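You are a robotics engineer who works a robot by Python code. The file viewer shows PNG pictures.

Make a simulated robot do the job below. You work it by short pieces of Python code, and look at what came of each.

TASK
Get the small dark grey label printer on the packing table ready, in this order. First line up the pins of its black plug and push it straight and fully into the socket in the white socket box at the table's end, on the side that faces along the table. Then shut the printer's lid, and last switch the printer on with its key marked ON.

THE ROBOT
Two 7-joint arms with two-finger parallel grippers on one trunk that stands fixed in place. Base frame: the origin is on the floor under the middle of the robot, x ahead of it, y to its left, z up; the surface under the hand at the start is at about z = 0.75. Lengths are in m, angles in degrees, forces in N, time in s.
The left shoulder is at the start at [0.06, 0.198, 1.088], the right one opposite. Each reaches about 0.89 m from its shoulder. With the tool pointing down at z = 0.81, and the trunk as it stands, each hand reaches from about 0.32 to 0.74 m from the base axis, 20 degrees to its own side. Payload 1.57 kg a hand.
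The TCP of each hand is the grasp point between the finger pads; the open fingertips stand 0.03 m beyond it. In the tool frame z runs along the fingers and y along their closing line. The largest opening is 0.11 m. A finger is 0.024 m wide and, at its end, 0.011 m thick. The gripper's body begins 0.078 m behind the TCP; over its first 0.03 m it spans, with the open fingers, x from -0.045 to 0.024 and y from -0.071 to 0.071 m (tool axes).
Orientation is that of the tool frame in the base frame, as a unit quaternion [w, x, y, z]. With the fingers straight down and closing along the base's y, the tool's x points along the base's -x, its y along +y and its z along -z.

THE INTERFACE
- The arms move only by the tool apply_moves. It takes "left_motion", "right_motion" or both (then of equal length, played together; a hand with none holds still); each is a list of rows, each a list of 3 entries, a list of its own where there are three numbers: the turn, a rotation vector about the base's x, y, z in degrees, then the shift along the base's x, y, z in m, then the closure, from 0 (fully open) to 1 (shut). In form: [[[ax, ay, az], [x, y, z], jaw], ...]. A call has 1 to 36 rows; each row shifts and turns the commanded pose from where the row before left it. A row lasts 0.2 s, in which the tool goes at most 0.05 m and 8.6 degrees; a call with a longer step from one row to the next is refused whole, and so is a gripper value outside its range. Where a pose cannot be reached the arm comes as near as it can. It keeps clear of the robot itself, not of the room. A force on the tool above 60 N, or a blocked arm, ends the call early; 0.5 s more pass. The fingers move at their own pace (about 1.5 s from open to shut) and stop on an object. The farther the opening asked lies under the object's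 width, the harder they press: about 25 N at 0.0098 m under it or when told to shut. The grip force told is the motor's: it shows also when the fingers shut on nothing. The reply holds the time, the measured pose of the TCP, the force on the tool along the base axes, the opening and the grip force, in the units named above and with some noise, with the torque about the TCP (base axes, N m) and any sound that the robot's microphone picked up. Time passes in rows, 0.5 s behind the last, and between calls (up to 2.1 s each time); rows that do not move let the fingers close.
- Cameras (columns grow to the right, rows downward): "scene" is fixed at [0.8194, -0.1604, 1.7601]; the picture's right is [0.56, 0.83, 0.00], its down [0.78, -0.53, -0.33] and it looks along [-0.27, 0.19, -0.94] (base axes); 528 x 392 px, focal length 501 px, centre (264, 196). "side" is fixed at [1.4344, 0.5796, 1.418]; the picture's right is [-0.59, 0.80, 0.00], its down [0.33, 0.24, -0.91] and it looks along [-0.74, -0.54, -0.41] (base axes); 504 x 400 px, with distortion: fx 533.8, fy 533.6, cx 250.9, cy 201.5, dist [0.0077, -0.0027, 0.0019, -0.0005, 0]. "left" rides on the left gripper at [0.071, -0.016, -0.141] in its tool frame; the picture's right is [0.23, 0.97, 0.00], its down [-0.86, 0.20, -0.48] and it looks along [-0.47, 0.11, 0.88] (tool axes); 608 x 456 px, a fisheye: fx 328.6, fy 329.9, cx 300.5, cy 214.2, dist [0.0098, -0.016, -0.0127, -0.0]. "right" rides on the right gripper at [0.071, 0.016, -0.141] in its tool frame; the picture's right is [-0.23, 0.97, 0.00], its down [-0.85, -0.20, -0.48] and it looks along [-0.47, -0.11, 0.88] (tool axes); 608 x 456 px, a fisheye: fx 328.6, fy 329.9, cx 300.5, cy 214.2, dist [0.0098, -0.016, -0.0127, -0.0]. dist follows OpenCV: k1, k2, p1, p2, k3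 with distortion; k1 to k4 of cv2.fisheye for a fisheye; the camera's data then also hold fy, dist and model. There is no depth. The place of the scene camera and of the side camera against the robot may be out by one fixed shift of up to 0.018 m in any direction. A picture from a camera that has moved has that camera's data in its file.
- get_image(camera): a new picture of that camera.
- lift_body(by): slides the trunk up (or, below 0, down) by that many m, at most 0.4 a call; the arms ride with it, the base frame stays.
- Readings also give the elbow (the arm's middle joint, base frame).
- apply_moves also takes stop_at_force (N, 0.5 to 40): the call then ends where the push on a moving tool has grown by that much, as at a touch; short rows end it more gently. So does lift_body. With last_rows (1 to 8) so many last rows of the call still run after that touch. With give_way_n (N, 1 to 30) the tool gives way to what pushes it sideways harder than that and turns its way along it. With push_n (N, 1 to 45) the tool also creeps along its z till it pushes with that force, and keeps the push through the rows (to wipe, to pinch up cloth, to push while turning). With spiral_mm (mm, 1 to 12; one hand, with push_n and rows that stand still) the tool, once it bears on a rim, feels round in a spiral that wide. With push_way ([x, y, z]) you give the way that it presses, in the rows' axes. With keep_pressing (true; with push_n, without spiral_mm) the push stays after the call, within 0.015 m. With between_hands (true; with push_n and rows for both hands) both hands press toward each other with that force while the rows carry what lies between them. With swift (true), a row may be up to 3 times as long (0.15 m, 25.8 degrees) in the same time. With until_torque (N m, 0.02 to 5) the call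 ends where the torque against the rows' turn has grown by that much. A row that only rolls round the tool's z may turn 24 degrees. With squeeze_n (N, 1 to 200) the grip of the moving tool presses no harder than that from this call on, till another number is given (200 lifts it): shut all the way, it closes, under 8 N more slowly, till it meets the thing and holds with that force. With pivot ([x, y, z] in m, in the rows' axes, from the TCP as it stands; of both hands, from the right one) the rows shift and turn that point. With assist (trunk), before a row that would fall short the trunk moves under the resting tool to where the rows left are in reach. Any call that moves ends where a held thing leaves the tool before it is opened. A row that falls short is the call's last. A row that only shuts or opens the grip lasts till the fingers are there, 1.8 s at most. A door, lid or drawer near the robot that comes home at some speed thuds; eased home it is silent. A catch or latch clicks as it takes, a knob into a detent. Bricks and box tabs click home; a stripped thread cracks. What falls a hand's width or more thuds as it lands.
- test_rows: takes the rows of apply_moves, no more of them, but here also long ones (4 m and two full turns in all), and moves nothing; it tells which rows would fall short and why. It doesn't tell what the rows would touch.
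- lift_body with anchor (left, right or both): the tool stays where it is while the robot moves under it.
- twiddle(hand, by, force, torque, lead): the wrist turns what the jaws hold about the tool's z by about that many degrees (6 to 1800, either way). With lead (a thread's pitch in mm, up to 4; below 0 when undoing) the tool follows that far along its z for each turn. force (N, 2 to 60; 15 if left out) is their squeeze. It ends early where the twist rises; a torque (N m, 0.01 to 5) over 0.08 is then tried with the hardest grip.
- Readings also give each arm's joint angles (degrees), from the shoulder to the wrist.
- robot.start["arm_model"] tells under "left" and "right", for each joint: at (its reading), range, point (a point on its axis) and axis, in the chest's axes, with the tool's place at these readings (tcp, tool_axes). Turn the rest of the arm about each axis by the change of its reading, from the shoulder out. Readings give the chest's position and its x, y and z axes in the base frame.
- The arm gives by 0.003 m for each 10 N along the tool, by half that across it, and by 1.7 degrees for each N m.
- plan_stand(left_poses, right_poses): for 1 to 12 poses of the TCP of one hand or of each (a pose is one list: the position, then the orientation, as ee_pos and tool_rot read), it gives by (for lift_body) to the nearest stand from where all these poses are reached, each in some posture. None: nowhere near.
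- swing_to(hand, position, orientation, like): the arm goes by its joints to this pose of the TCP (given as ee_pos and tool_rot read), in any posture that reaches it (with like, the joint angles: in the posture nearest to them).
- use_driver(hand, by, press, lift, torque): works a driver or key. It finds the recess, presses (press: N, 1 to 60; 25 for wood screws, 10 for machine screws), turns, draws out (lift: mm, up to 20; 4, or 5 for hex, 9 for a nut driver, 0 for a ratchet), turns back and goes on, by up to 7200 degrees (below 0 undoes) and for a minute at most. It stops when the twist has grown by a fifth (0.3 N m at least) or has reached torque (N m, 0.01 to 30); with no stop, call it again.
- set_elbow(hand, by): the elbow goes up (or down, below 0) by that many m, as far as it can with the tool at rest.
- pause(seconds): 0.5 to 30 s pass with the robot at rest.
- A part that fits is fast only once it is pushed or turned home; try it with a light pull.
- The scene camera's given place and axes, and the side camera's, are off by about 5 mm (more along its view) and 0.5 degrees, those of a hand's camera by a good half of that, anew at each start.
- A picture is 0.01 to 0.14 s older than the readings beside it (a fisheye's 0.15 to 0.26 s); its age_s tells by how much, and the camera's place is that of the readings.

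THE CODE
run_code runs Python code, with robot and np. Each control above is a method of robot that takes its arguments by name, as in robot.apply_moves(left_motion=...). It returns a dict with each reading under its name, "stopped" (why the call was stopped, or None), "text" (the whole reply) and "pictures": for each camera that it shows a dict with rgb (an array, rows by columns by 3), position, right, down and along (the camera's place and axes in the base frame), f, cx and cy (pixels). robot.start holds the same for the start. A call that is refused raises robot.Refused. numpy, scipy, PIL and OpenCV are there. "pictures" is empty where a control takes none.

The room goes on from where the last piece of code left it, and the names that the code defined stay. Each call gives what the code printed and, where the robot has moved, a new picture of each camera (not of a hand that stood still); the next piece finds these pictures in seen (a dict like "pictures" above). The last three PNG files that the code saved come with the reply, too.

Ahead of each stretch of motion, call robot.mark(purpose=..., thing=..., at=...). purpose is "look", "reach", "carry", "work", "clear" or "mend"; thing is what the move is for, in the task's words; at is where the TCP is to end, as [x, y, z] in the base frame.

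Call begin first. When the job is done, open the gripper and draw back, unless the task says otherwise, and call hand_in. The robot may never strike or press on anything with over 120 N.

Request:
begin()

```text
The code runs in /workdir/runs/start0.
time_s: 0.0
left_ee_pos: [0.5048, 0.1713, 1.1031]
left_tool_rot: [0.0, 0.0, 1.0, 0.0]
left_force: [-0.5, -0.7, 0.3]
left_torque: [0.0, -0.03, 0.02]
left_opening: 0.1099
left_finger_force: 0.0
left_joint angles: [-48.7, 21.6, -44.2, 87.8, -5.2, 78.6, 7.4]
left_elbow: [0.1694, 0.2098, 1.3821]
right_ee_pos: [0.4313, -0.1662, 1.0813]
right_tool_rot: [-0.001, 0.0, 1.0, 0.0]
right_force: [0.6, -1.3, 0.5]
right_torque: [-0.02, -0.02, -0.01]
right_opening: 0.11
right_finger_force: 0.0
right_joint angles: [-12.8, 4.9, 4.2, 107.2, -20.2, 75.0, 23.5]
right_elbow: [0.1194, -0.2855, 1.3781]
trunk travel left (down, up): [-0.536, 0.054]
chest position: [0.0021, -0.0007, 1.0885]
chest axes: [[1.0, -0.0004, -0.0014], [0.0004, 1.0, 0.0001], [0.0014, -0.0001, 1.0]]
at 0 s; pictures: scene, right, left, side
```

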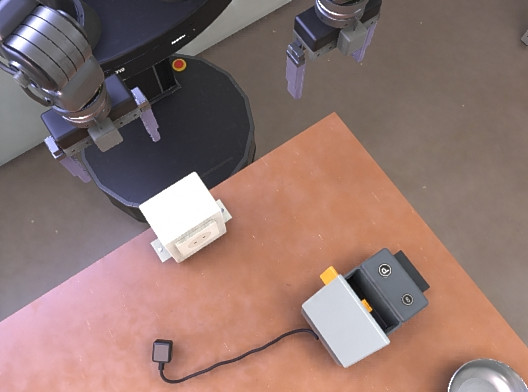

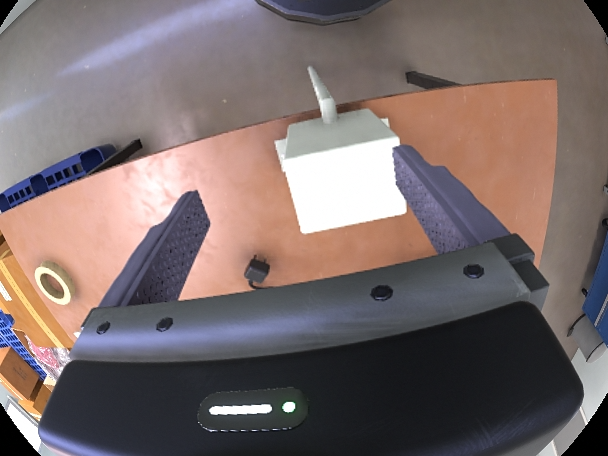

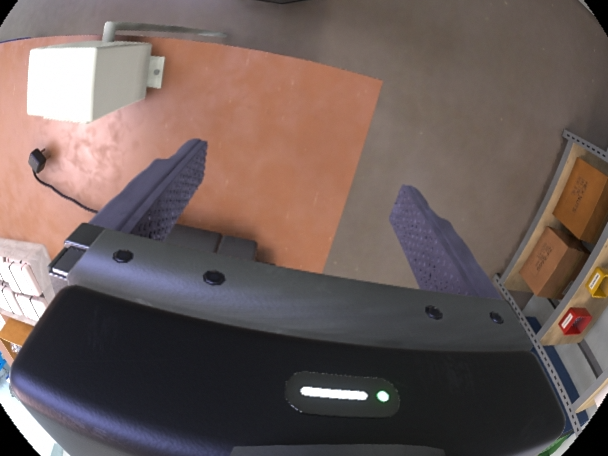

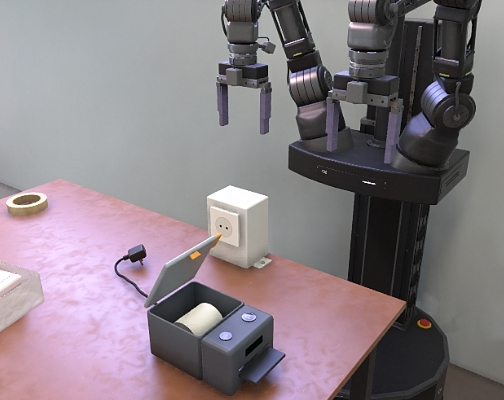

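```python
import cv2, os
from PIL import Image
from scipy.spatial.transform import Rotation as Rot
S=robot.start
print(S.keys())
for k,p in S['pictures'].items():
    print(k,{a:(b if a!='rgb' else b.shape) for a,b in p.items()})
print(S['arm_model'])
def crop(p,box,name,s=6):
    im=Image.fromarray(p['rgb'] if isinstance(p,dict) else p).crop(box)
    im=im.resize((im.width*s,im.height*s),Image.BICUBIC); im.save(name)
P=S['pictures']
crop(P['scene'],(130,160,250,280),'a.png',8)
crop(P['side'],(190,175,290,275),'b.png',9)
crop(P['side'],(100,220,300,400),'c.png',5)
```

```text
dict_keys(['stopped', 'text', 'time_s', 'left_ee_pos', 'left_tool_rot', 'left_force', 'left_torque', 'left_opening', 'left_finger_force', 'left_joint angles', 'left_elbow', 'right_ee_pos', 'right_tool_rot', 'right_force', 'right_torque', 'right_opening', 'right_finger_force', 'right_joint angles', 'right_elbow', 'trunk travel left (down, up)', 'chest position', 'chest axes', 'pictures', 'arm_model'])
scene {'position': array([ 0.8194, -0.1604,  1.7601]), 'right': array([0.562 , 0.8272, 0.    ]), 'down': array([ 0.7805, -0.5303, -0.3311]), 'along': array([-0.2739,  0.1861, -0.9436]), 'f': 501.4, 'cx': 264.0, 'cy': 196.0, 'age_s': 0.072, 'rgb': (392, 528, 3)}
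right {'position': array([ 0.3604, -0.1506,  1.2221]), 'right': array([ 0.2276,  0.9738, -0.    ]), 'down': array([ 0.8559, -0.2   ,  0.4769]), 'along': array([ 0.4643, -0.1086, -0.879 ]), 'f': 328.6, 'cx': 300.5, 'cy': 214.2, 'fy': 329.9, 'dist': array([ 0.0098, -0.016 , -0.0127, -0.    ]), 'model': 'fisheye', 'age_s': 0.221, 'rgb': (456, 608, 3)}
left {'position': array([0.4342, 0.1549, 1.2444]), 'right': array([-0.2262,  0.9741, -0.0016]), 'down': array([0.8548, 0.1993, 0.4791]), 'along': array([ 0.467 ,  0.1071, -0.8777]), 'f': 328.6, 'cx': 300.5, 'cy': 214.2, 'fy': 329.9, 'dist': array([ 0.0098, -0.016 , -0.0127, -0.    ]), 'model': 'fisheye', 'age_s': 0.197, 'rgb': (456, 608, 3)}
side {'position': array([1.4344, 0.5796, 1.418 ]), 'right': array([-0.5935,  0.8048,  0.    ]), 'down': array([ 0.3267,  0.241 , -0.9139]), 'along': array([-0.7355, -0.5424, -0.406 ]), 'f': 533.8, 'cx': 250.9, 'cy': 201.5, 'fy': 533.6, 'dist': array([ 0.0077, -0.0027,  0.0019, -0.0005,  0.    ]), 'model': 'radial', 'age_s': 0.117, 'rgb': (400, 504, 3)}
{'left': {'at': [-48.71, 21.62, -44.24, 87.75, -5.16, 78.6, 7.36], 'range': [[-129.0, 129.0], [-84.0, 118.0], [-147.0, 147.0], [2.0, 147.0], [-164.0, 164.0], [-81.0, 81.0], [-172.0, 172.0]], 'point': [[0.0586, 0.1436, -0.1503], [0.0584, 0.1986, 0.0003], [0.0808, 0.204, 0.0898], [0.1677, 0.2121, 0.2902], [0.2793, 0.2009, 0.3046], [0.5009, 0.1722, 0.2603], [0.5011, 0.1723, 0.1903]], 'axis': [[-0.0014, 0.343, 0.9393], [0.7517, 0.6198, -0.2253], [-0.2417, -0.0588, -0.9686], [0.1104, 0.99, -0.0877], [-0.9728, 0.1258, 0.1947], [0.1283, 0.9917, 0.0005], [-0.0032, -0.0001, 1.0]], 'slides': [False, False, False, False, False, False, False], 'tcp': [0.5017, 0.1723, 0.0172], 'tool_axes': [[-1.0, 0.0002, -0.0032], [0.0002, 1.0, 0.0001], [0.0032, 0.0001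, -1.0]]}, 'right': {'at': [-12.82, 4.86, 4.18, 107.2, -20.22, 74.96, 23.52], 'range': [[-129.0, 129.0], [-84.0, 118.0], [-147.0, 147.0], [2.0, 147.0], [-164.0, 164.0], [-81.0, 81.0], [-172.0, 172.0]], 'point': [[0.0586, -0.1433, -0.1502], [0.0584, -0.1983, 0.0004], [0.0659, -0.2282, 0.0875], [0.1178, -0.2871, 0.2915], [0.2258, -0.2538, 0.2966], [0.4277, -0.1661, 0.2378], [0.4278, -0.1661, 0.1678]], 'axis': [[0.0014, 0.3428, -0.9394], [-0.2223, 0.916, 0.3339], [0.0813, -0.3239, 0.9426], [-0.2925, 0.8963, 0.3332], [0.8862, 0.385, -0.2578], [-0.3987, 0.9171, -0.0008], [0.0019, 0.0, -1.0]], 'slides': [False, False, False, False, False, False, False], 'tcp': [0.4281, -0.1661, -0.0052], 'tool_axes': [[-1.0, 0.0004, -0.0019], [0.0004, 1.0, 0.0], [0.0019, 0.0, -1.0]]}}
at 0 s; pictures: a.png, b.png, c.png
```

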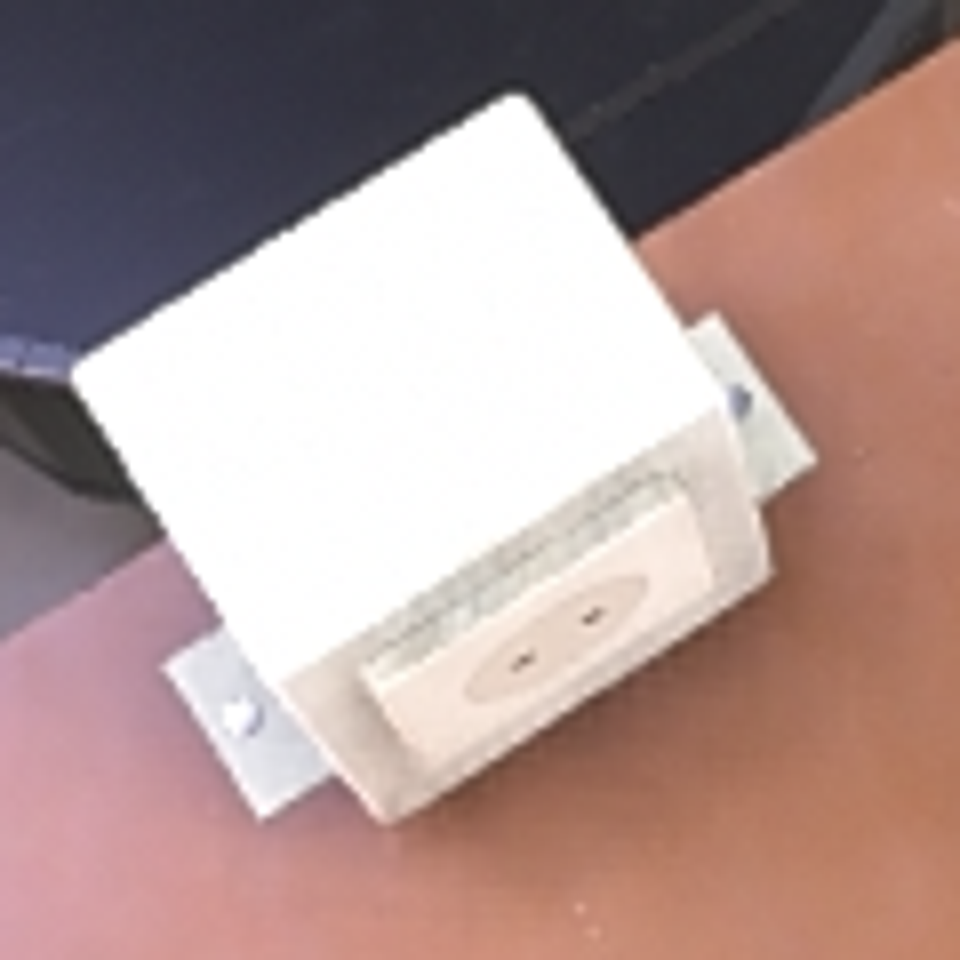

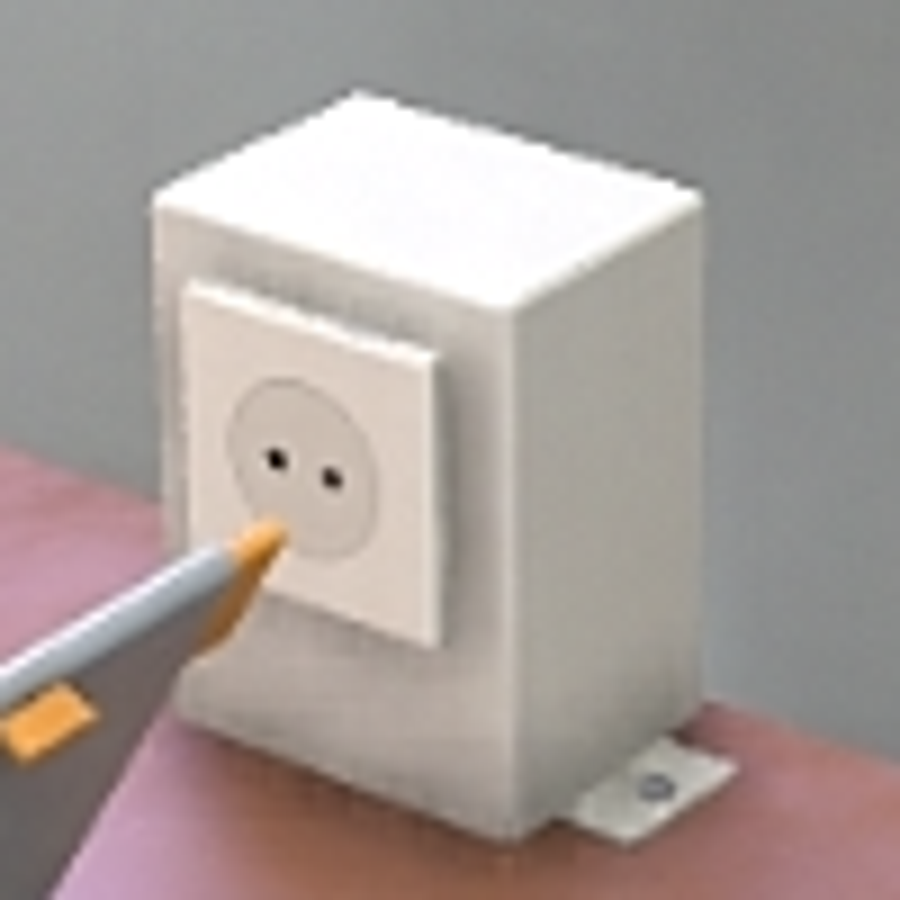

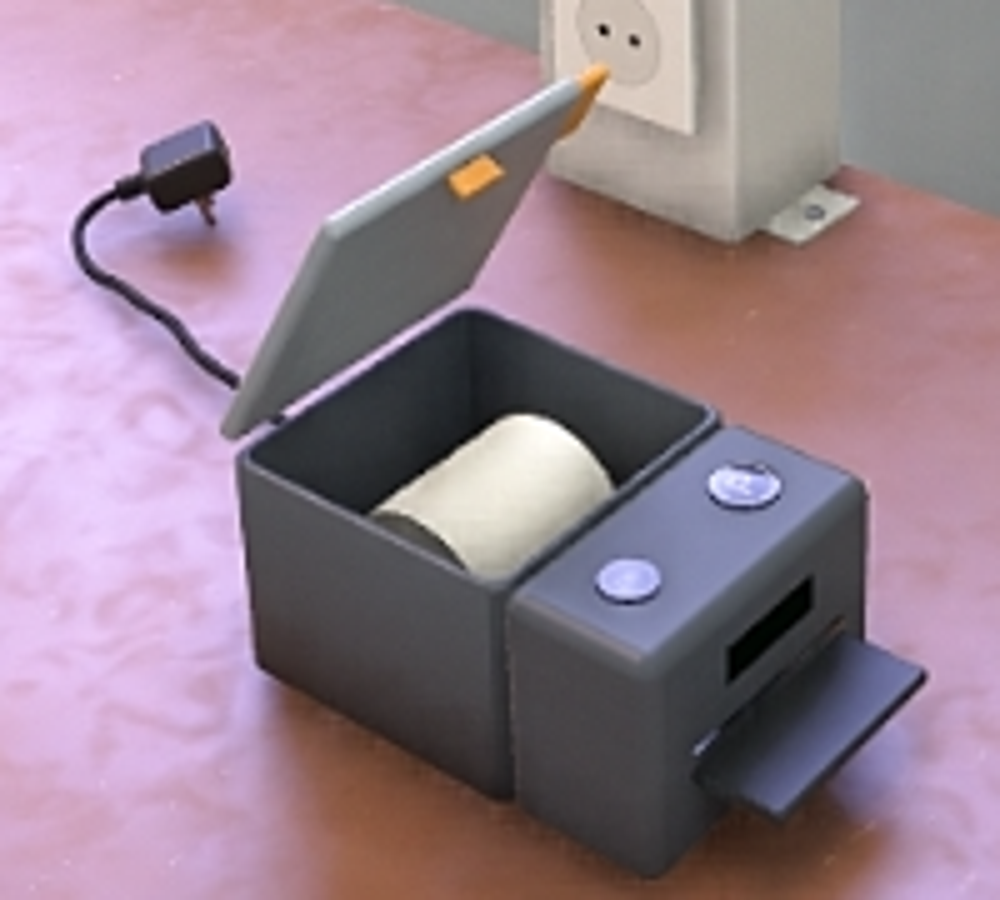

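```python
def avg(cam,n=8):
    L=[]
    for i in range(n):
        r=robot.get_image(camera=cam); p=r['pictures'][cam]; L.append(p['rgb'].astype(float))
    p=dict(p); p['rgb']=np.clip(np.mean(L,0)+.5,0,255).astype(np.uint8); return p
A={c:avg(c) for c in ['scene','side','left','right']}
def crop(p,box,name,s=6,gamma=1.0,grid=0):
    a=p['rgb'] if isinstance(p,dict) else p
    im=Image.fromarray(a).crop(box)
    im=im.resize((im.width*s,im.height*s),Image.BICUBIC)
    a=np.array(im).astype(float)/255
    a=(a**gamma*255).astype(np.uint8).copy()
    if grid:
        for u in range((box[0]//grid+1)*grid,box[2],grid):
            x=int((u-box[0]+.5)*s); cv2.line(a,(x,0),(x,10),(255,255,0),1); cv2.putText(a,str(u),(x-12,22),0,.4,(255,255,0),1)
        for v in range((box[1]//grid+1)*grid,box[3],grid):
            y=int((v-box[1]+.5)*s); cv2.line(a,(0,y),(10,y),(255,255,0),1); cv2.putText(a,str(v),(12,y+4),0,.4,(255,255,0),1)
    if name: Image.fromarray(a).save(name)
    return a
a=crop(A['scene'],(140,330,190,390),None,12,.6,10)
b=crop(A['side'],(108,230,158,290),None,12,.6,10)
c=crop(A['right'],(232,240,282,300),None,12,.6,10)
d=crop(A['left'],(15,135,65,195),None,12,.6,10)
Image.fromarray(np.hstack([a,b])).save('a.png')
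Image.fromarray(np.hstack([c,d])).save('b.png')
crop(A['scene'],(290,235,440,375),'c.png',7,1,10)
print(robot.get_image(camera='scene')['text'])
```

```text
taken
at 0 s; pictures: a.png, b.png, c.png
```

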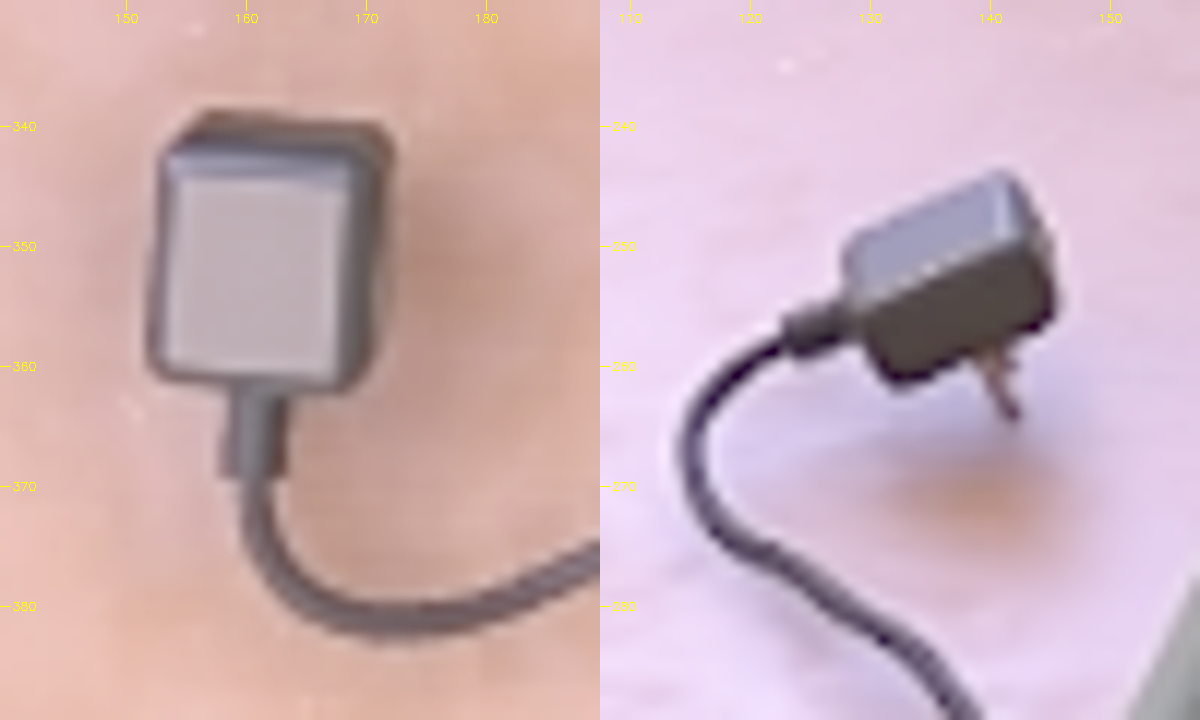

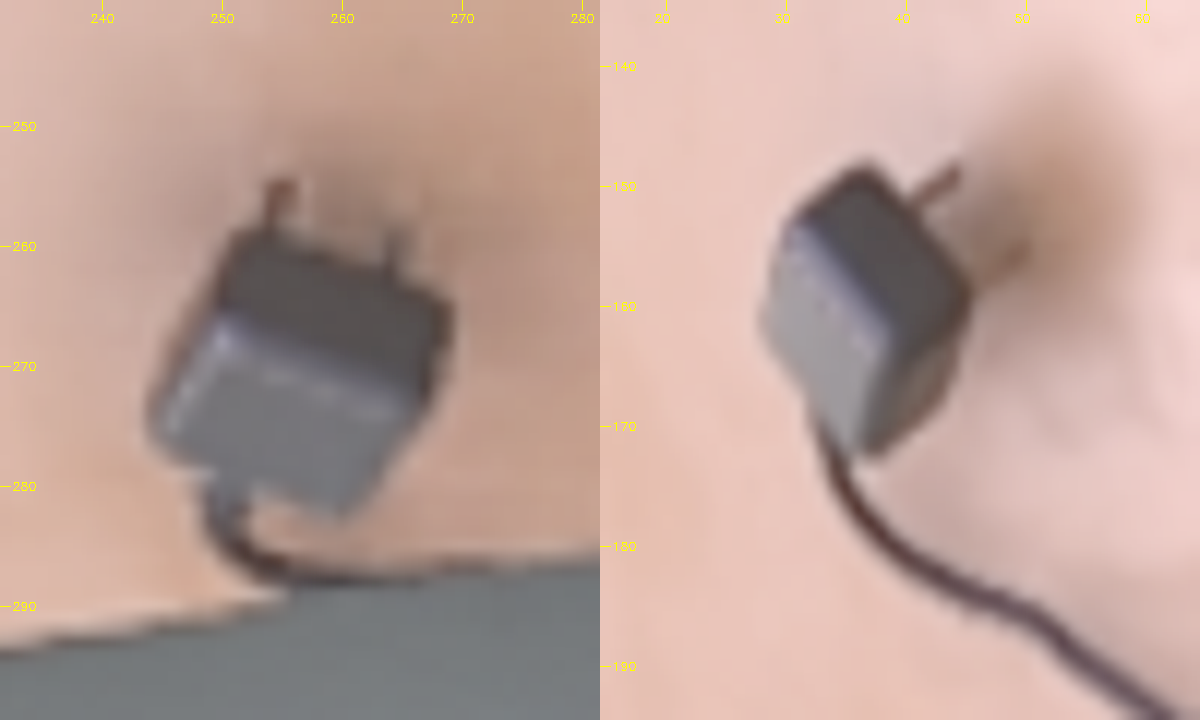

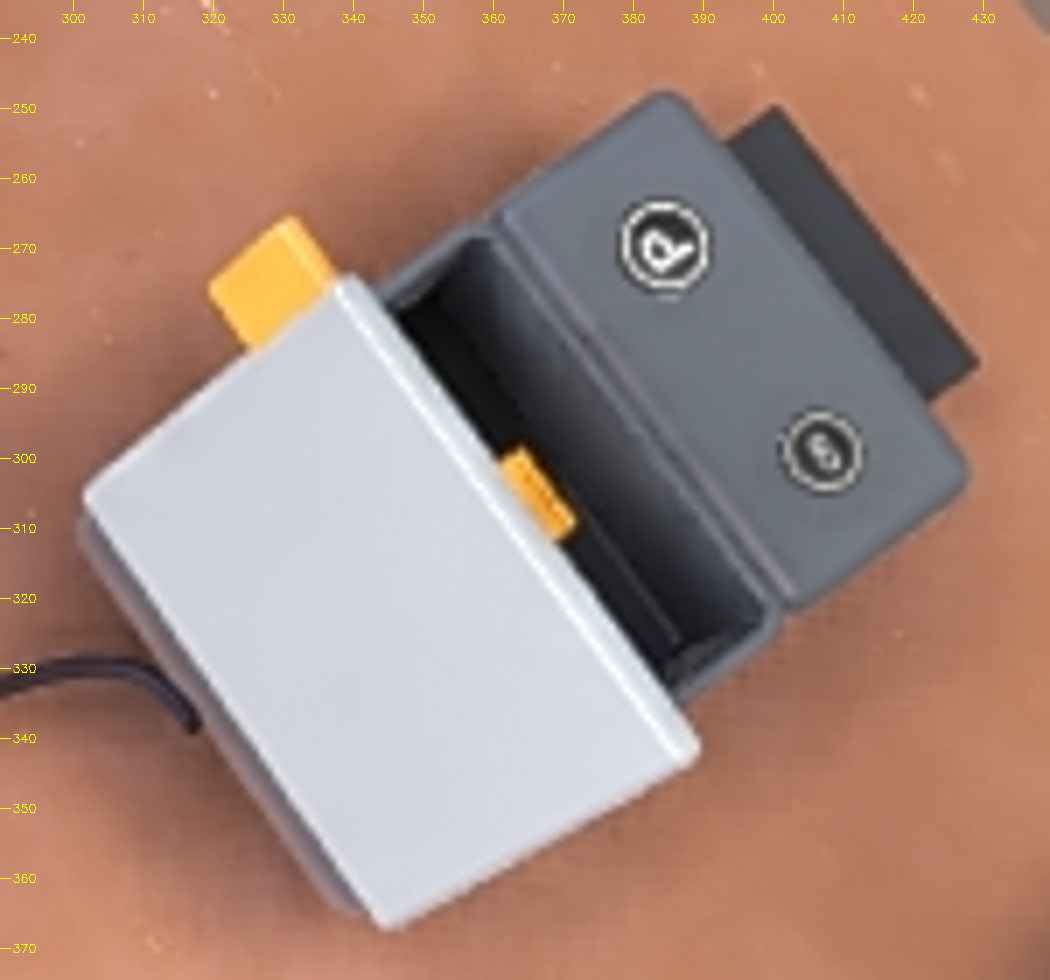

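```python
def camR(p): return np.array([p['right'],p['down'],p['along']],float)
def proj(p,X):
    X=np.atleast_2d(X); c=(X-p['position'])@camR(p).T
    fx=p['f']; fy=p.get('fy',fx); m=p.get('model')
    if m=='fisheye':
        r=np.hypot(c[:,0],c[:,1]); th=np.arctan2(r,c[:,2]); k=p['dist']
        td=th*(1+k[0]*th**2+k[1]*th**4+k[2]*th**6+k[3]*th**8)
        x=c[:,0]/np.maximum(r,1e-12)*td; y=c[:,1]/np.maximum(r,1e-12)*td
    else:
        x=c[:,0]/c[:,2]; y=c[:,1]/c[:,2]
        if m=='radial':
            k1,k2,p1,p2,k3=p['dist']; r2=x*x+y*y; g=1+k1*r2+k2*r2**2+k3*r2**3
            x,y=x*g+2*p1*x*y+p2*(r2+2*x*x), y*g+p1*(r2+2*y*y)+2*p2*x*y
    return np.c_[fx*x+p['cx'],fy*y+p['cy']]
def ray(p,uv):
    fx=p['f']; fy=p.get('fy',fx); m=p.get('model')
    x=(uv[0]-p['cx'])/fx; y=(uv[1]-p['cy'])/fy
    if m=='fisheye':
        td=np.hypot(x,y); th=td; k=p['dist']
        for i in range(30): th=td/(1+k[0]*th**2+k[1]*th**4+k[2]*th**6+k[3]*th**8)
        d=np.array([np.sin(th)*x/td,np.sin(th)*y/td,np.cos(th)])
    elif m=='radial':
        q=cv2.undistortPoints(np.array([[[x,y]]]),np.eye(3),np.array(p['dist']))[0,0]; d=np.array([q[0],q[1],1])
    else: d=np.array([x,y,1.])
    d=d@camR(p); return d/np.linalg.norm(d)
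def tri(obs):
    M=np.zeros((3,3)); b=np.zeros(3)
    for p,uv in obs:
        d=ray(p,uv); Q=np.eye(3)-np.outer(d,d); M+=Q; b+=Q@p['position']
    X=np.linalg.solve(M,b)
    return X,[np.round(proj(p,X)[0]-uv,1) for p,uv in obs]
def onz(p,uv,z):
    d=ray(p,uv); return p['position']+d*(z-p['position'][2])/d[2]
def px(box0,s,x,y): return np.array([box0[0]+x/s-.5,box0[1]+y/s-.5])
np.set_printoptions(precision=4,suppress=True,linewidth=150)
crop(A['right'],(265,95,425,245),'a.png',6,1.5,10)
crop(A['left'],(15,15,175,135),'b.png',7,1.5,10)
a=crop(A['scene'],(130,160,250,280),None,6,2,10)
b=crop(A['side'],(180,165,300,285),None,6,1.5,10)
Image.fromarray(np.hstack([a,b])).save('c.png')
sc=lambda x,y:(A['scene'],px((130,160),8,x,y)); sd=lambda x,y:(A['side'],px((190,175),9,x,y))
for n,o in dict(h1=[sc(524,661),sd(277,459)],h2=[sc(594,616),sd(332,478)],tbr=[sc(68,368),sd(360,88)],tbl=[sc(520,88),sd(706,195)],tfl=[sc(728,403),sd(511,310)],tfr=[sc(277,685),sd(151,200)],foot=[sc(818,462),sd(627,843)],foot2=[sc(718,312),sd(740,765)]).items():
    print(n,*tri(o))
```

```text
h1 [ 0.5653 -0.1431  0.8567] [array([-0.6,  3.5]), array([ 2.7, -0.7])]
h2 [ 0.5655 -0.1242  0.857 ] [array([-0.6,  3.6]), array([ 2.8, -0.8])]
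tbr [ 0.4689 -0.1923  0.9181] [array([-0.6,  3. ]), array([ 2.1, -0.6])]
tbl [ 0.4679 -0.0754  0.9162] [array([-0.7,  3.4]), array([ 2.5, -1. ])]
tfl [ 0.5559 -0.0754  0.9145] [array([-0.5,  2.7]), array([ 2.1, -0.7])]
tfr [ 0.5568 -0.1913  0.9152] [array([-0.7,  3.8]), array([ 2.7, -0.7])]
foot [ 0.5356 -0.0502  0.7596] [array([-0.6,  3.4]), array([ 2.9, -0.9])]
foot2 [ 0.4857 -0.0491  0.7602] [array([-0.6,  3. ]), array([ 2.5, -0.9])]
at 0 s; pictures: a.png, b.png, c.png
```

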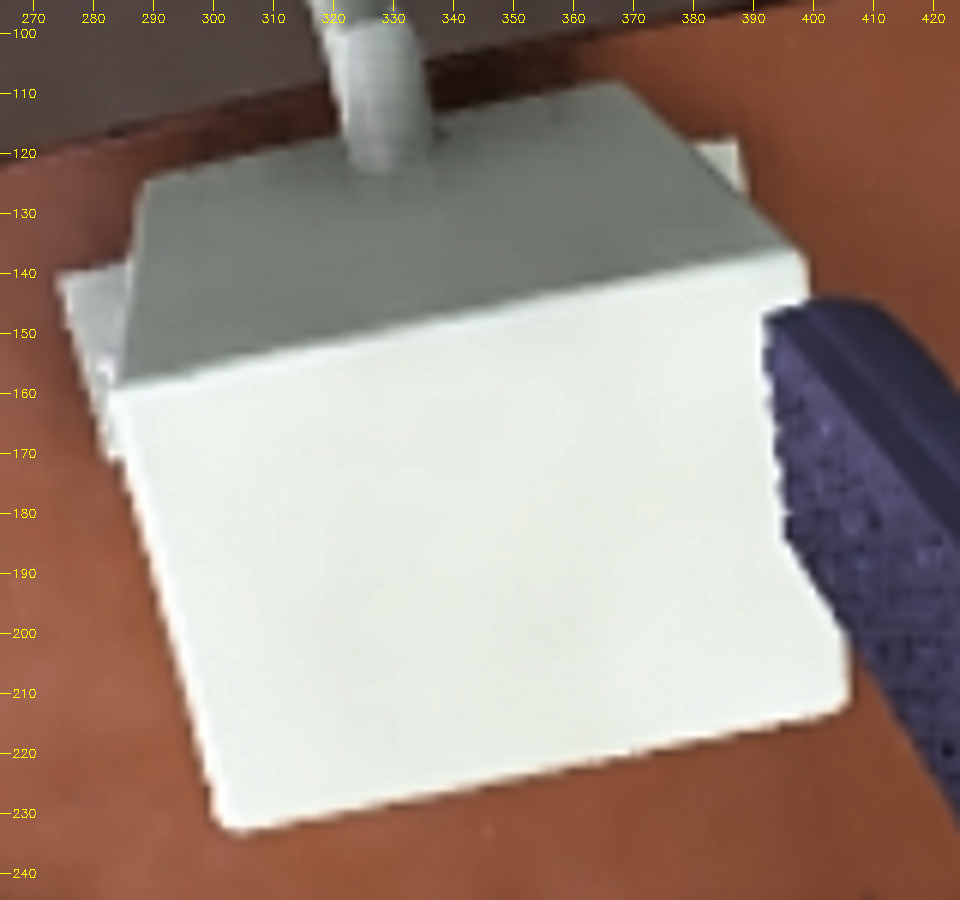

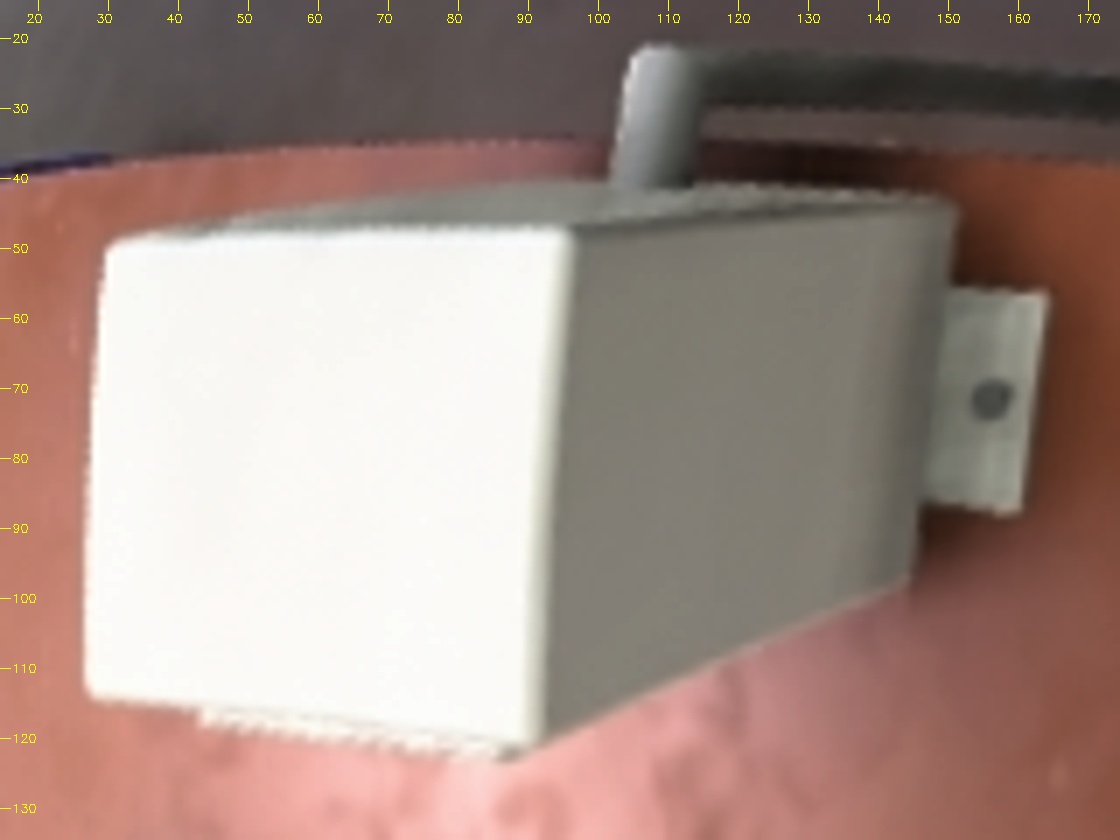

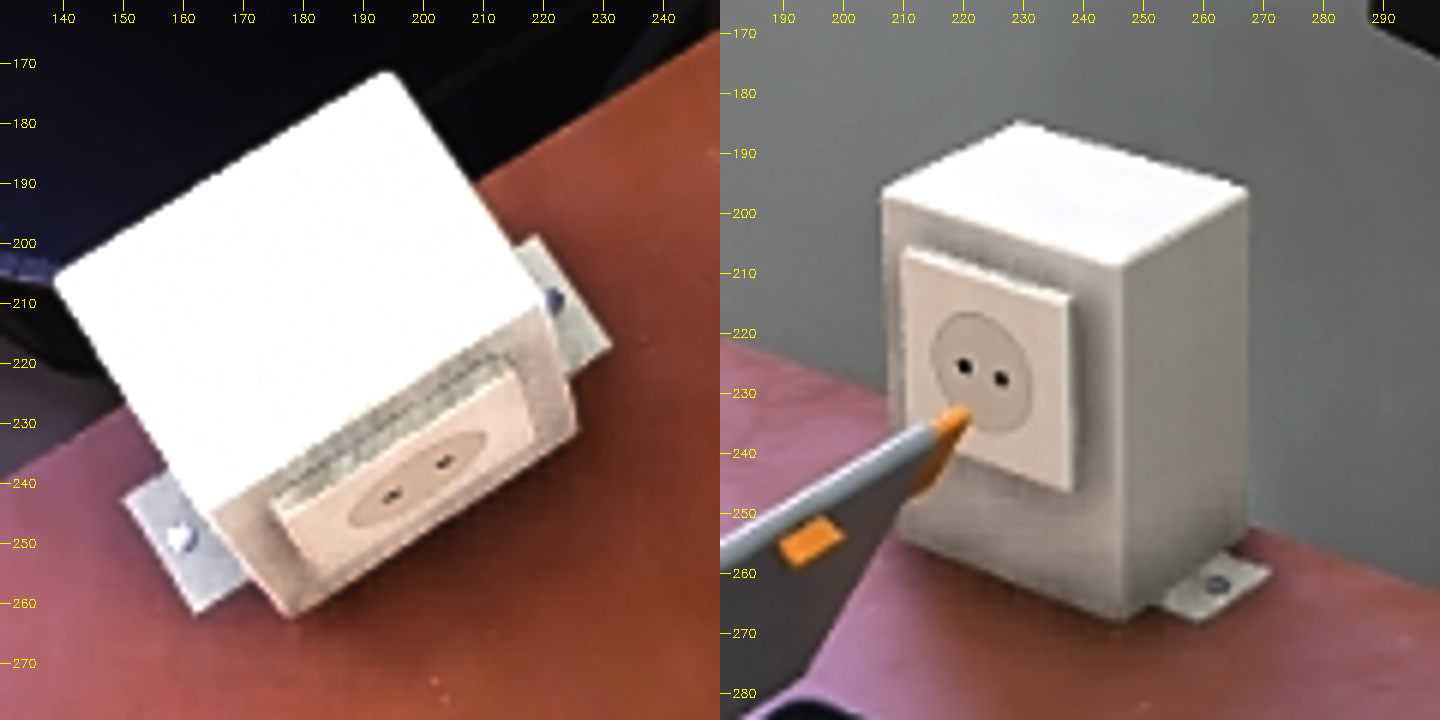

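```python
def tiles(L,name,s=12,h=20,gamma=1.0,cols=4):
    T=[]
    for p,(u,v) in L:
        u=int(round(u));v=int(round(v)); T.append(crop(p,(u-h,v-h,u+h,v+h),None,s,gamma,10))
    while len(T)%cols: T.append(T[0]*0)
    Image.fromarray(np.vstack([np.hstack(T[i:i+cols]) for i in range(0,len(T),cols)])).save(name)
tiles([(A['scene'],(335,112)),(A['left'],(381,81)),(A['right'],(556,79)),(A['side'],(406,301))],'a.png',12,20,1,2)
def Rq(q): return Rot.from_quat([q[1],q[2],q[3],q[0]]).as_matrix()
def overlay(p,box,s,pts,gamma=1.0,lines=(),grid=10):
    a=crop(p,box,None,s,gamma,grid)
    f=lambda X:(proj(p,X)-np.array(box[:2])+.5)*s
    if len(pts):
        for x,y in f(np.array(pts)): cv2.circle(a,(int(x),int(y)),2,(0,255,0),-1)
    for l in lines:
        cv2.polylines(a,[f(np.array(l)).astype(np.int32)],False,(255,0,0),1)
    return a
tips=[]
for h in ['left','right']:
    R=Rq(S[h+'_tool_rot']); t=np.array(S[h+'_ee_pos'])
    for y in (-.055,.055):
        for x in (-.012,.012): tips.append(t+R@[x,y,.03])
a=overlay(A['scene'],(30,70,180,200),6,tips,.8); b=overlay(A['scene'],(270,0,400,130),6,tips,.8)
Image.fromarray(np.hstack([a,b])).save('b.png')
Image.fromarray(overlay(A['side'],(205,55,415,180),7,tips,.8)).save('c.png')
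```

```text
at 0 s; pictures: a.png, b.png, c.png
```

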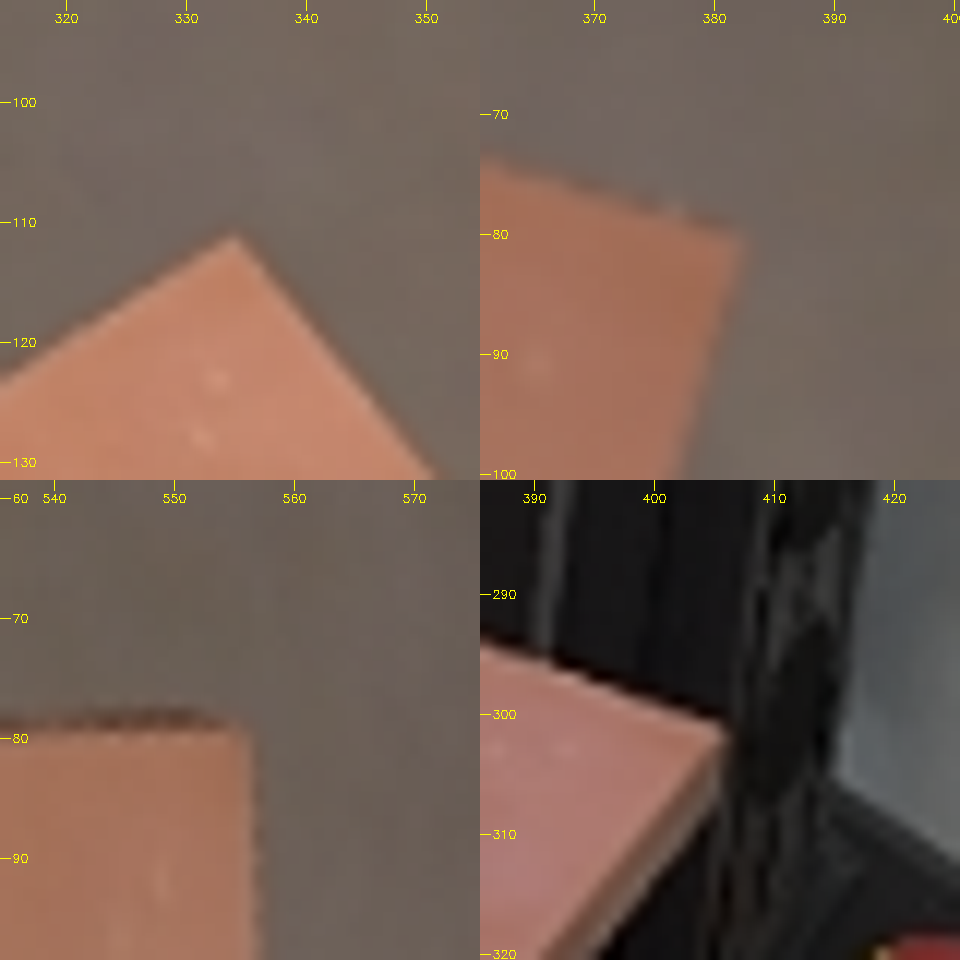

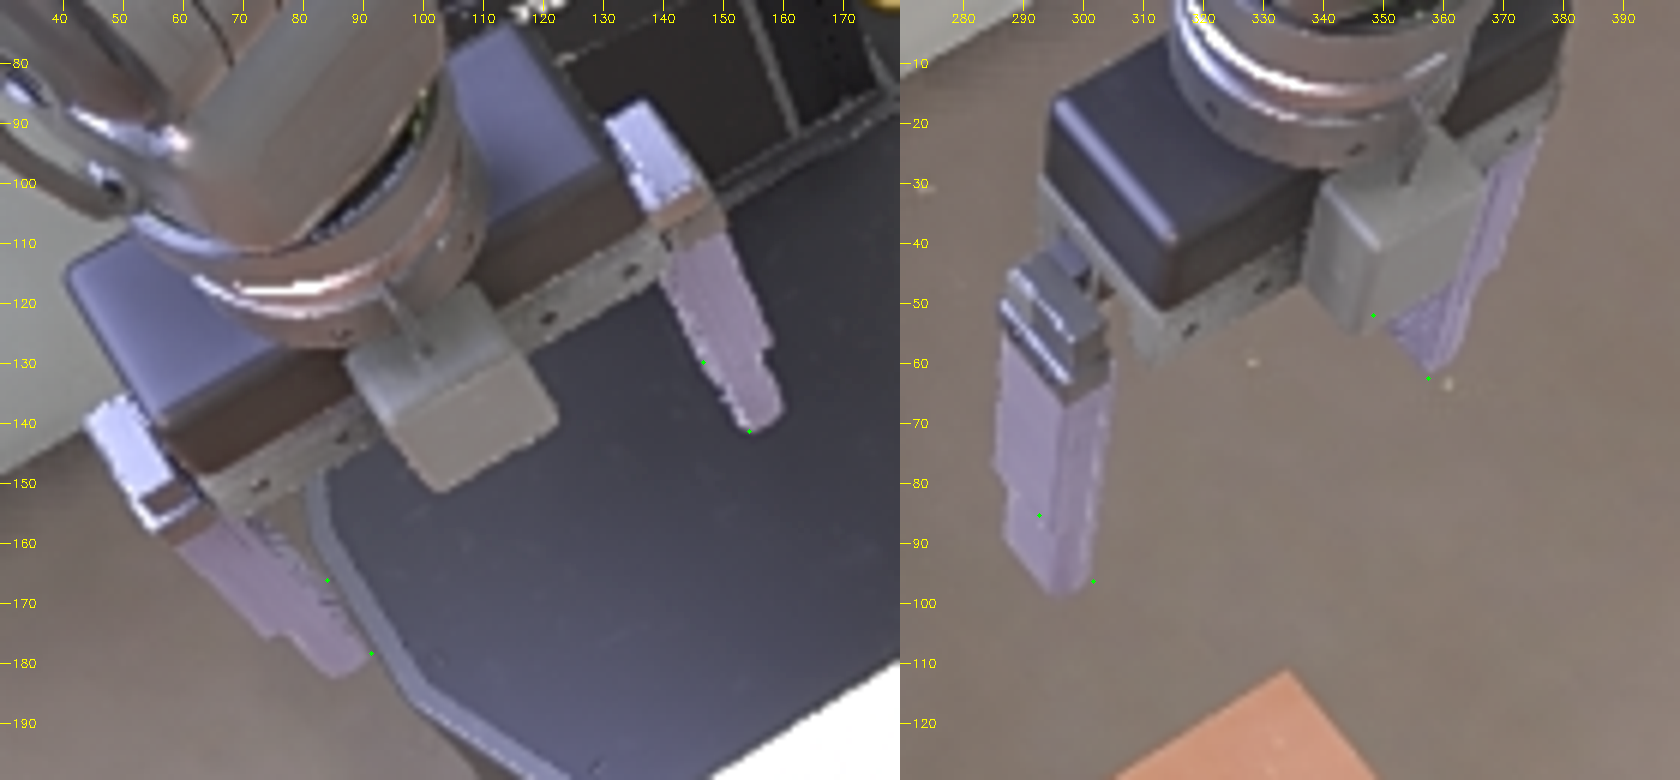

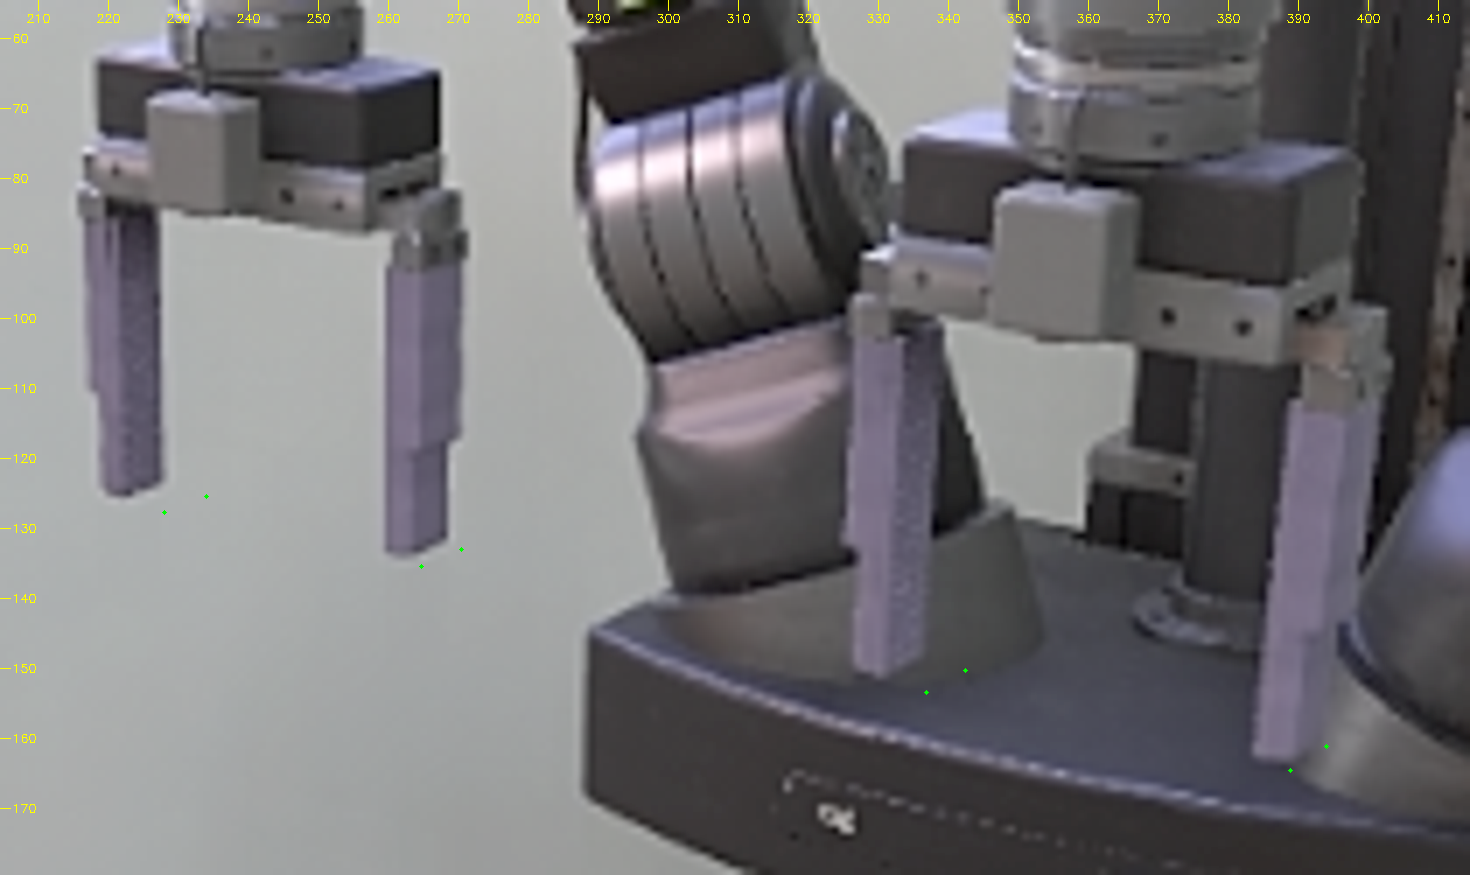

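```python
def fingerlines(t,R,op):
    L=[]
    for s in (-1,1):
        y=s*op/2
        L.append([t+R@[-.012,y,z] for z in np.linspace(-.03,.03,8)]+[t+R@[.012,y,z] for z in np.linspace(.03,-.03,8)])
    return L
T=[]
for h,bs in [('right',[(150,180,230,260),(380,135,460,215)]),('left',[(145,130,225,210),(375,175,455,255)])]:
    R=Rq(S[h+'_tool_rot']); t=np.array(S[h+'_ee_pos'])
    T.append(np.hstack([overlay(A[h],b,7,[],.8,fingerlines(t,R,.11)) for b in bs]))
Image.fromarray(np.vstack(T)).save('a.png')
from scipy.optimize import least_squares
def corr(p,c):
    q=dict(p); R=camR(p); u,_,vt=np.linalg.svd(R); R=u@vt
    q['position']=np.array(p['position'])+c[:3]@R
    R2=Rot.from_rotvec(c[3:6]).as_matrix()@R
    q['right'],q['down'],q['along']=R2; return q
sc=lambda x,y:('scene',px((130,160),8,x,y)); sd=lambda x,y:('side',px((190,175),9,x,y))
rt=lambda x,y:('right',px((265,95),6,x,y)); lf=lambda x,y:('left',px((15,15),7,x,y))
OBS=dict(
 h1=[sc(524,661),sd(277,459)],h2=[sc(594,616),sd(332,478)],
 flf=[sc(818,462),sd(627,840),lf(1021,513)],flb=[sc(718,312),sd(740,765),lf(1047,292),rt(737,141)],
 frb=[sc(160,664),rt(56,276)],frf=[sc(260,822),rt(106,463)],screw=[sc(737,400),sd(656,788),lf(991,400)],
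 tc=[('scene',(334.2,110.7)),('left',(382.7,80)),('right',(556.3,79.3)),('side',(406.3,301.2))],
 tbr=[sc(66,368),sd(360,86),rt(108,392),lf(103,240)],tbl=[sc(521,86),sd(707,194),rt(806,252),lf(570,226)],
 tfl=[sc(728,403),sd(511,310),rt(857,712),lf(536,752)],tfr=[sc(277,685),sd(150,199),rt(218,838),lf(83,699)],
 pin1=[('right',(255,254.7)),('left',(44.3,148.7))],pin2=[('right',(264.8,258.5)),('left',(50,155.3)),('side',(142,264.3))],
 kP=[('scene',px((290,235),7,665,246)),('side',px((100,220),5,745,483))],kON=[('scene',px((290,235),7,822,451)),('side',px((100,220),5,629,578))],
)
def tp(h,x,y,z=.03): return np.array(S[h+'_ee_pos'])+Rq(S[h+'_tool_rot'])@[x,y,z]
KN=[('side',tp('right',-.012,-.055),(222.3,125.2)),('side',tp('right',.012,-.055),(227.8,123.3)),('side',tp('right',-.012,.055),(259.5,133.2)),
('side',tp('left',-.012,-.055),(331.2,151.2)),('side',tp('left',.012,-.055),(336.8,148.2)),('side',tp('left',-.012,.055),(383.5,162.4)),
('scene',tp('right',-.012,.055),(153.8,141.8)),('scene',tp('right',-.012,-.055),(91,179)),('scene',tp('left',-.012,-.055),(301.3,96)),('scene',tp('left',-.012,.055),(357.5,62))]
cams=['scene','side','left','right']; names=list(OBS)
X0=np.array([tri([(A[c],np.array(uv)) for c,uv in OBS[n]])[0] for n in names])
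def res(v):
    C={c:corr(A[c],v[6*i:6*i+6]) for i,c in enumerate(cams)}; X=v[24:].reshape(-1,3); r=[]
    for i,c in enumerate(cams):
        sp,sr=(.012,.009) if i<2 else (.003,.005)
        r+=list(v[6*i:6*i+3]/sp)+list(v[6*i+3:6*i+6]/sr)
    for n,x in zip(names,X):
        for c,uv in OBS[n]: r+=list((proj(C[c],x)[0]-uv)/.5)
    for c,x,uv in KN: r+=list((proj(C[c],x)[0]-uv)/.6)
    return np.array(r)
sol=least_squares(res,np.r_[np.zeros(24),X0.ravel()],x_scale=.001)
CC={c:sol.x[6*i:6*i+6] for i,c in enumerate(cams)}; C={c:corr(A[c],CC[c]) for c in cams}
print(CC, sol.cost)
for n in names: print(n,*tri([(C[c],np.array(uv)) for c,uv in OBS[n]]))
```

```text
{'scene': array([-0.0008, -0.0048,  0.0005,  0.0061, -0.0011, -0.0035]), 'side': array([ 0.0091,  0.0022,  0.0096,  0.0014, -0.0036,  0.0019]), 'left': array([ 0.0002,  0.0012,  0.0035, -0.0007, -0.0019, -0.0024]), 'right': array([ 0.0034, -0.0024,  0.0034, -0.0005, -0.0024,  0.0036])} 17.266857324545516
h1 [ 0.5584 -0.1388  0.8492] [array([ 0., -0.]), array([-0.,  0.])]
h2 [ 0.5588 -0.1197  0.8496] [array([-0. ,  0.1]), array([ 0.1, -0. ])]
flf [ 0.5296 -0.045   0.7532] [array([-0.,  0.]), array([0.3, 0.2]), array([-0.5,  0.1])]
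flb [ 0.4796 -0.0445  0.7532] [array([-0.2,  0. ]), array([-0.2, -0. ]), array([0.2, 0.2]), array([ 0.3, -0.3])]
frb [ 0.4789 -0.2143  0.7524] [array([ 0.1, -0. ]), array([-0.1,  0. ])]
frf [ 0.5291 -0.2142  0.7528] [array([ 0., -0.]), array([-0.1,  0. ])]
screw [ 0.5043 -0.0539  0.7548] [array([-0. ,  0.3]), array([ 0.2, -0.2]), array([ 0.2, -0.1])]
tc [0.4495 0.2847 0.7507] [array([ 0.1, -0.1]), array([ 0.1, -0.1]), array([-0.1,  0.1]), array([-0., -0.])]
tbr [ 0.4603 -0.1883  0.9096] [array([ 0.2, -0.4]), array([-0.2,  0.2]), array([-0.1,  0.1]), array([-0.4,  0. ])]
tbl [ 0.4606 -0.07    0.9087] [array([-0.1,  0.4]), array([ 0.3, -0.1]), array([-0. , -0.2]), array([-0.1,  0.3])]
tfl [ 0.5497 -0.0699  0.9078] [array([ 0.4, -0.8]), array([-0.3, -0. ]), array([-1. ,  0.2]), array([0.3, 0.1])]
tfr [ 0.5492 -0.1885  0.9078] [array([-0.6,  0.4]), array([-0.2, -0.3]), array([ 1.2, -0.2]), array([ 0.4, -0.3])]
pin1 [ 0.6684 -0.2994  0.7507] [array([-0. ,  0.1]), array([ 0.1, -0.1])]
pin2 [ 0.6801 -0.2845  0.7504] [array([0.2, 0.1]), array([-0.1, -0.2]), array([-0.1,  0. ])]
kP [0.7984 0.1214 0.8455] [array([ 0., -0.]), array([-0.,  0.])]
kON [0.8629 0.1212 0.8451] [array([-0. ,  0.1]), array([ 0.1, -0. ])]
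at 0 s; pictures: a.png
```

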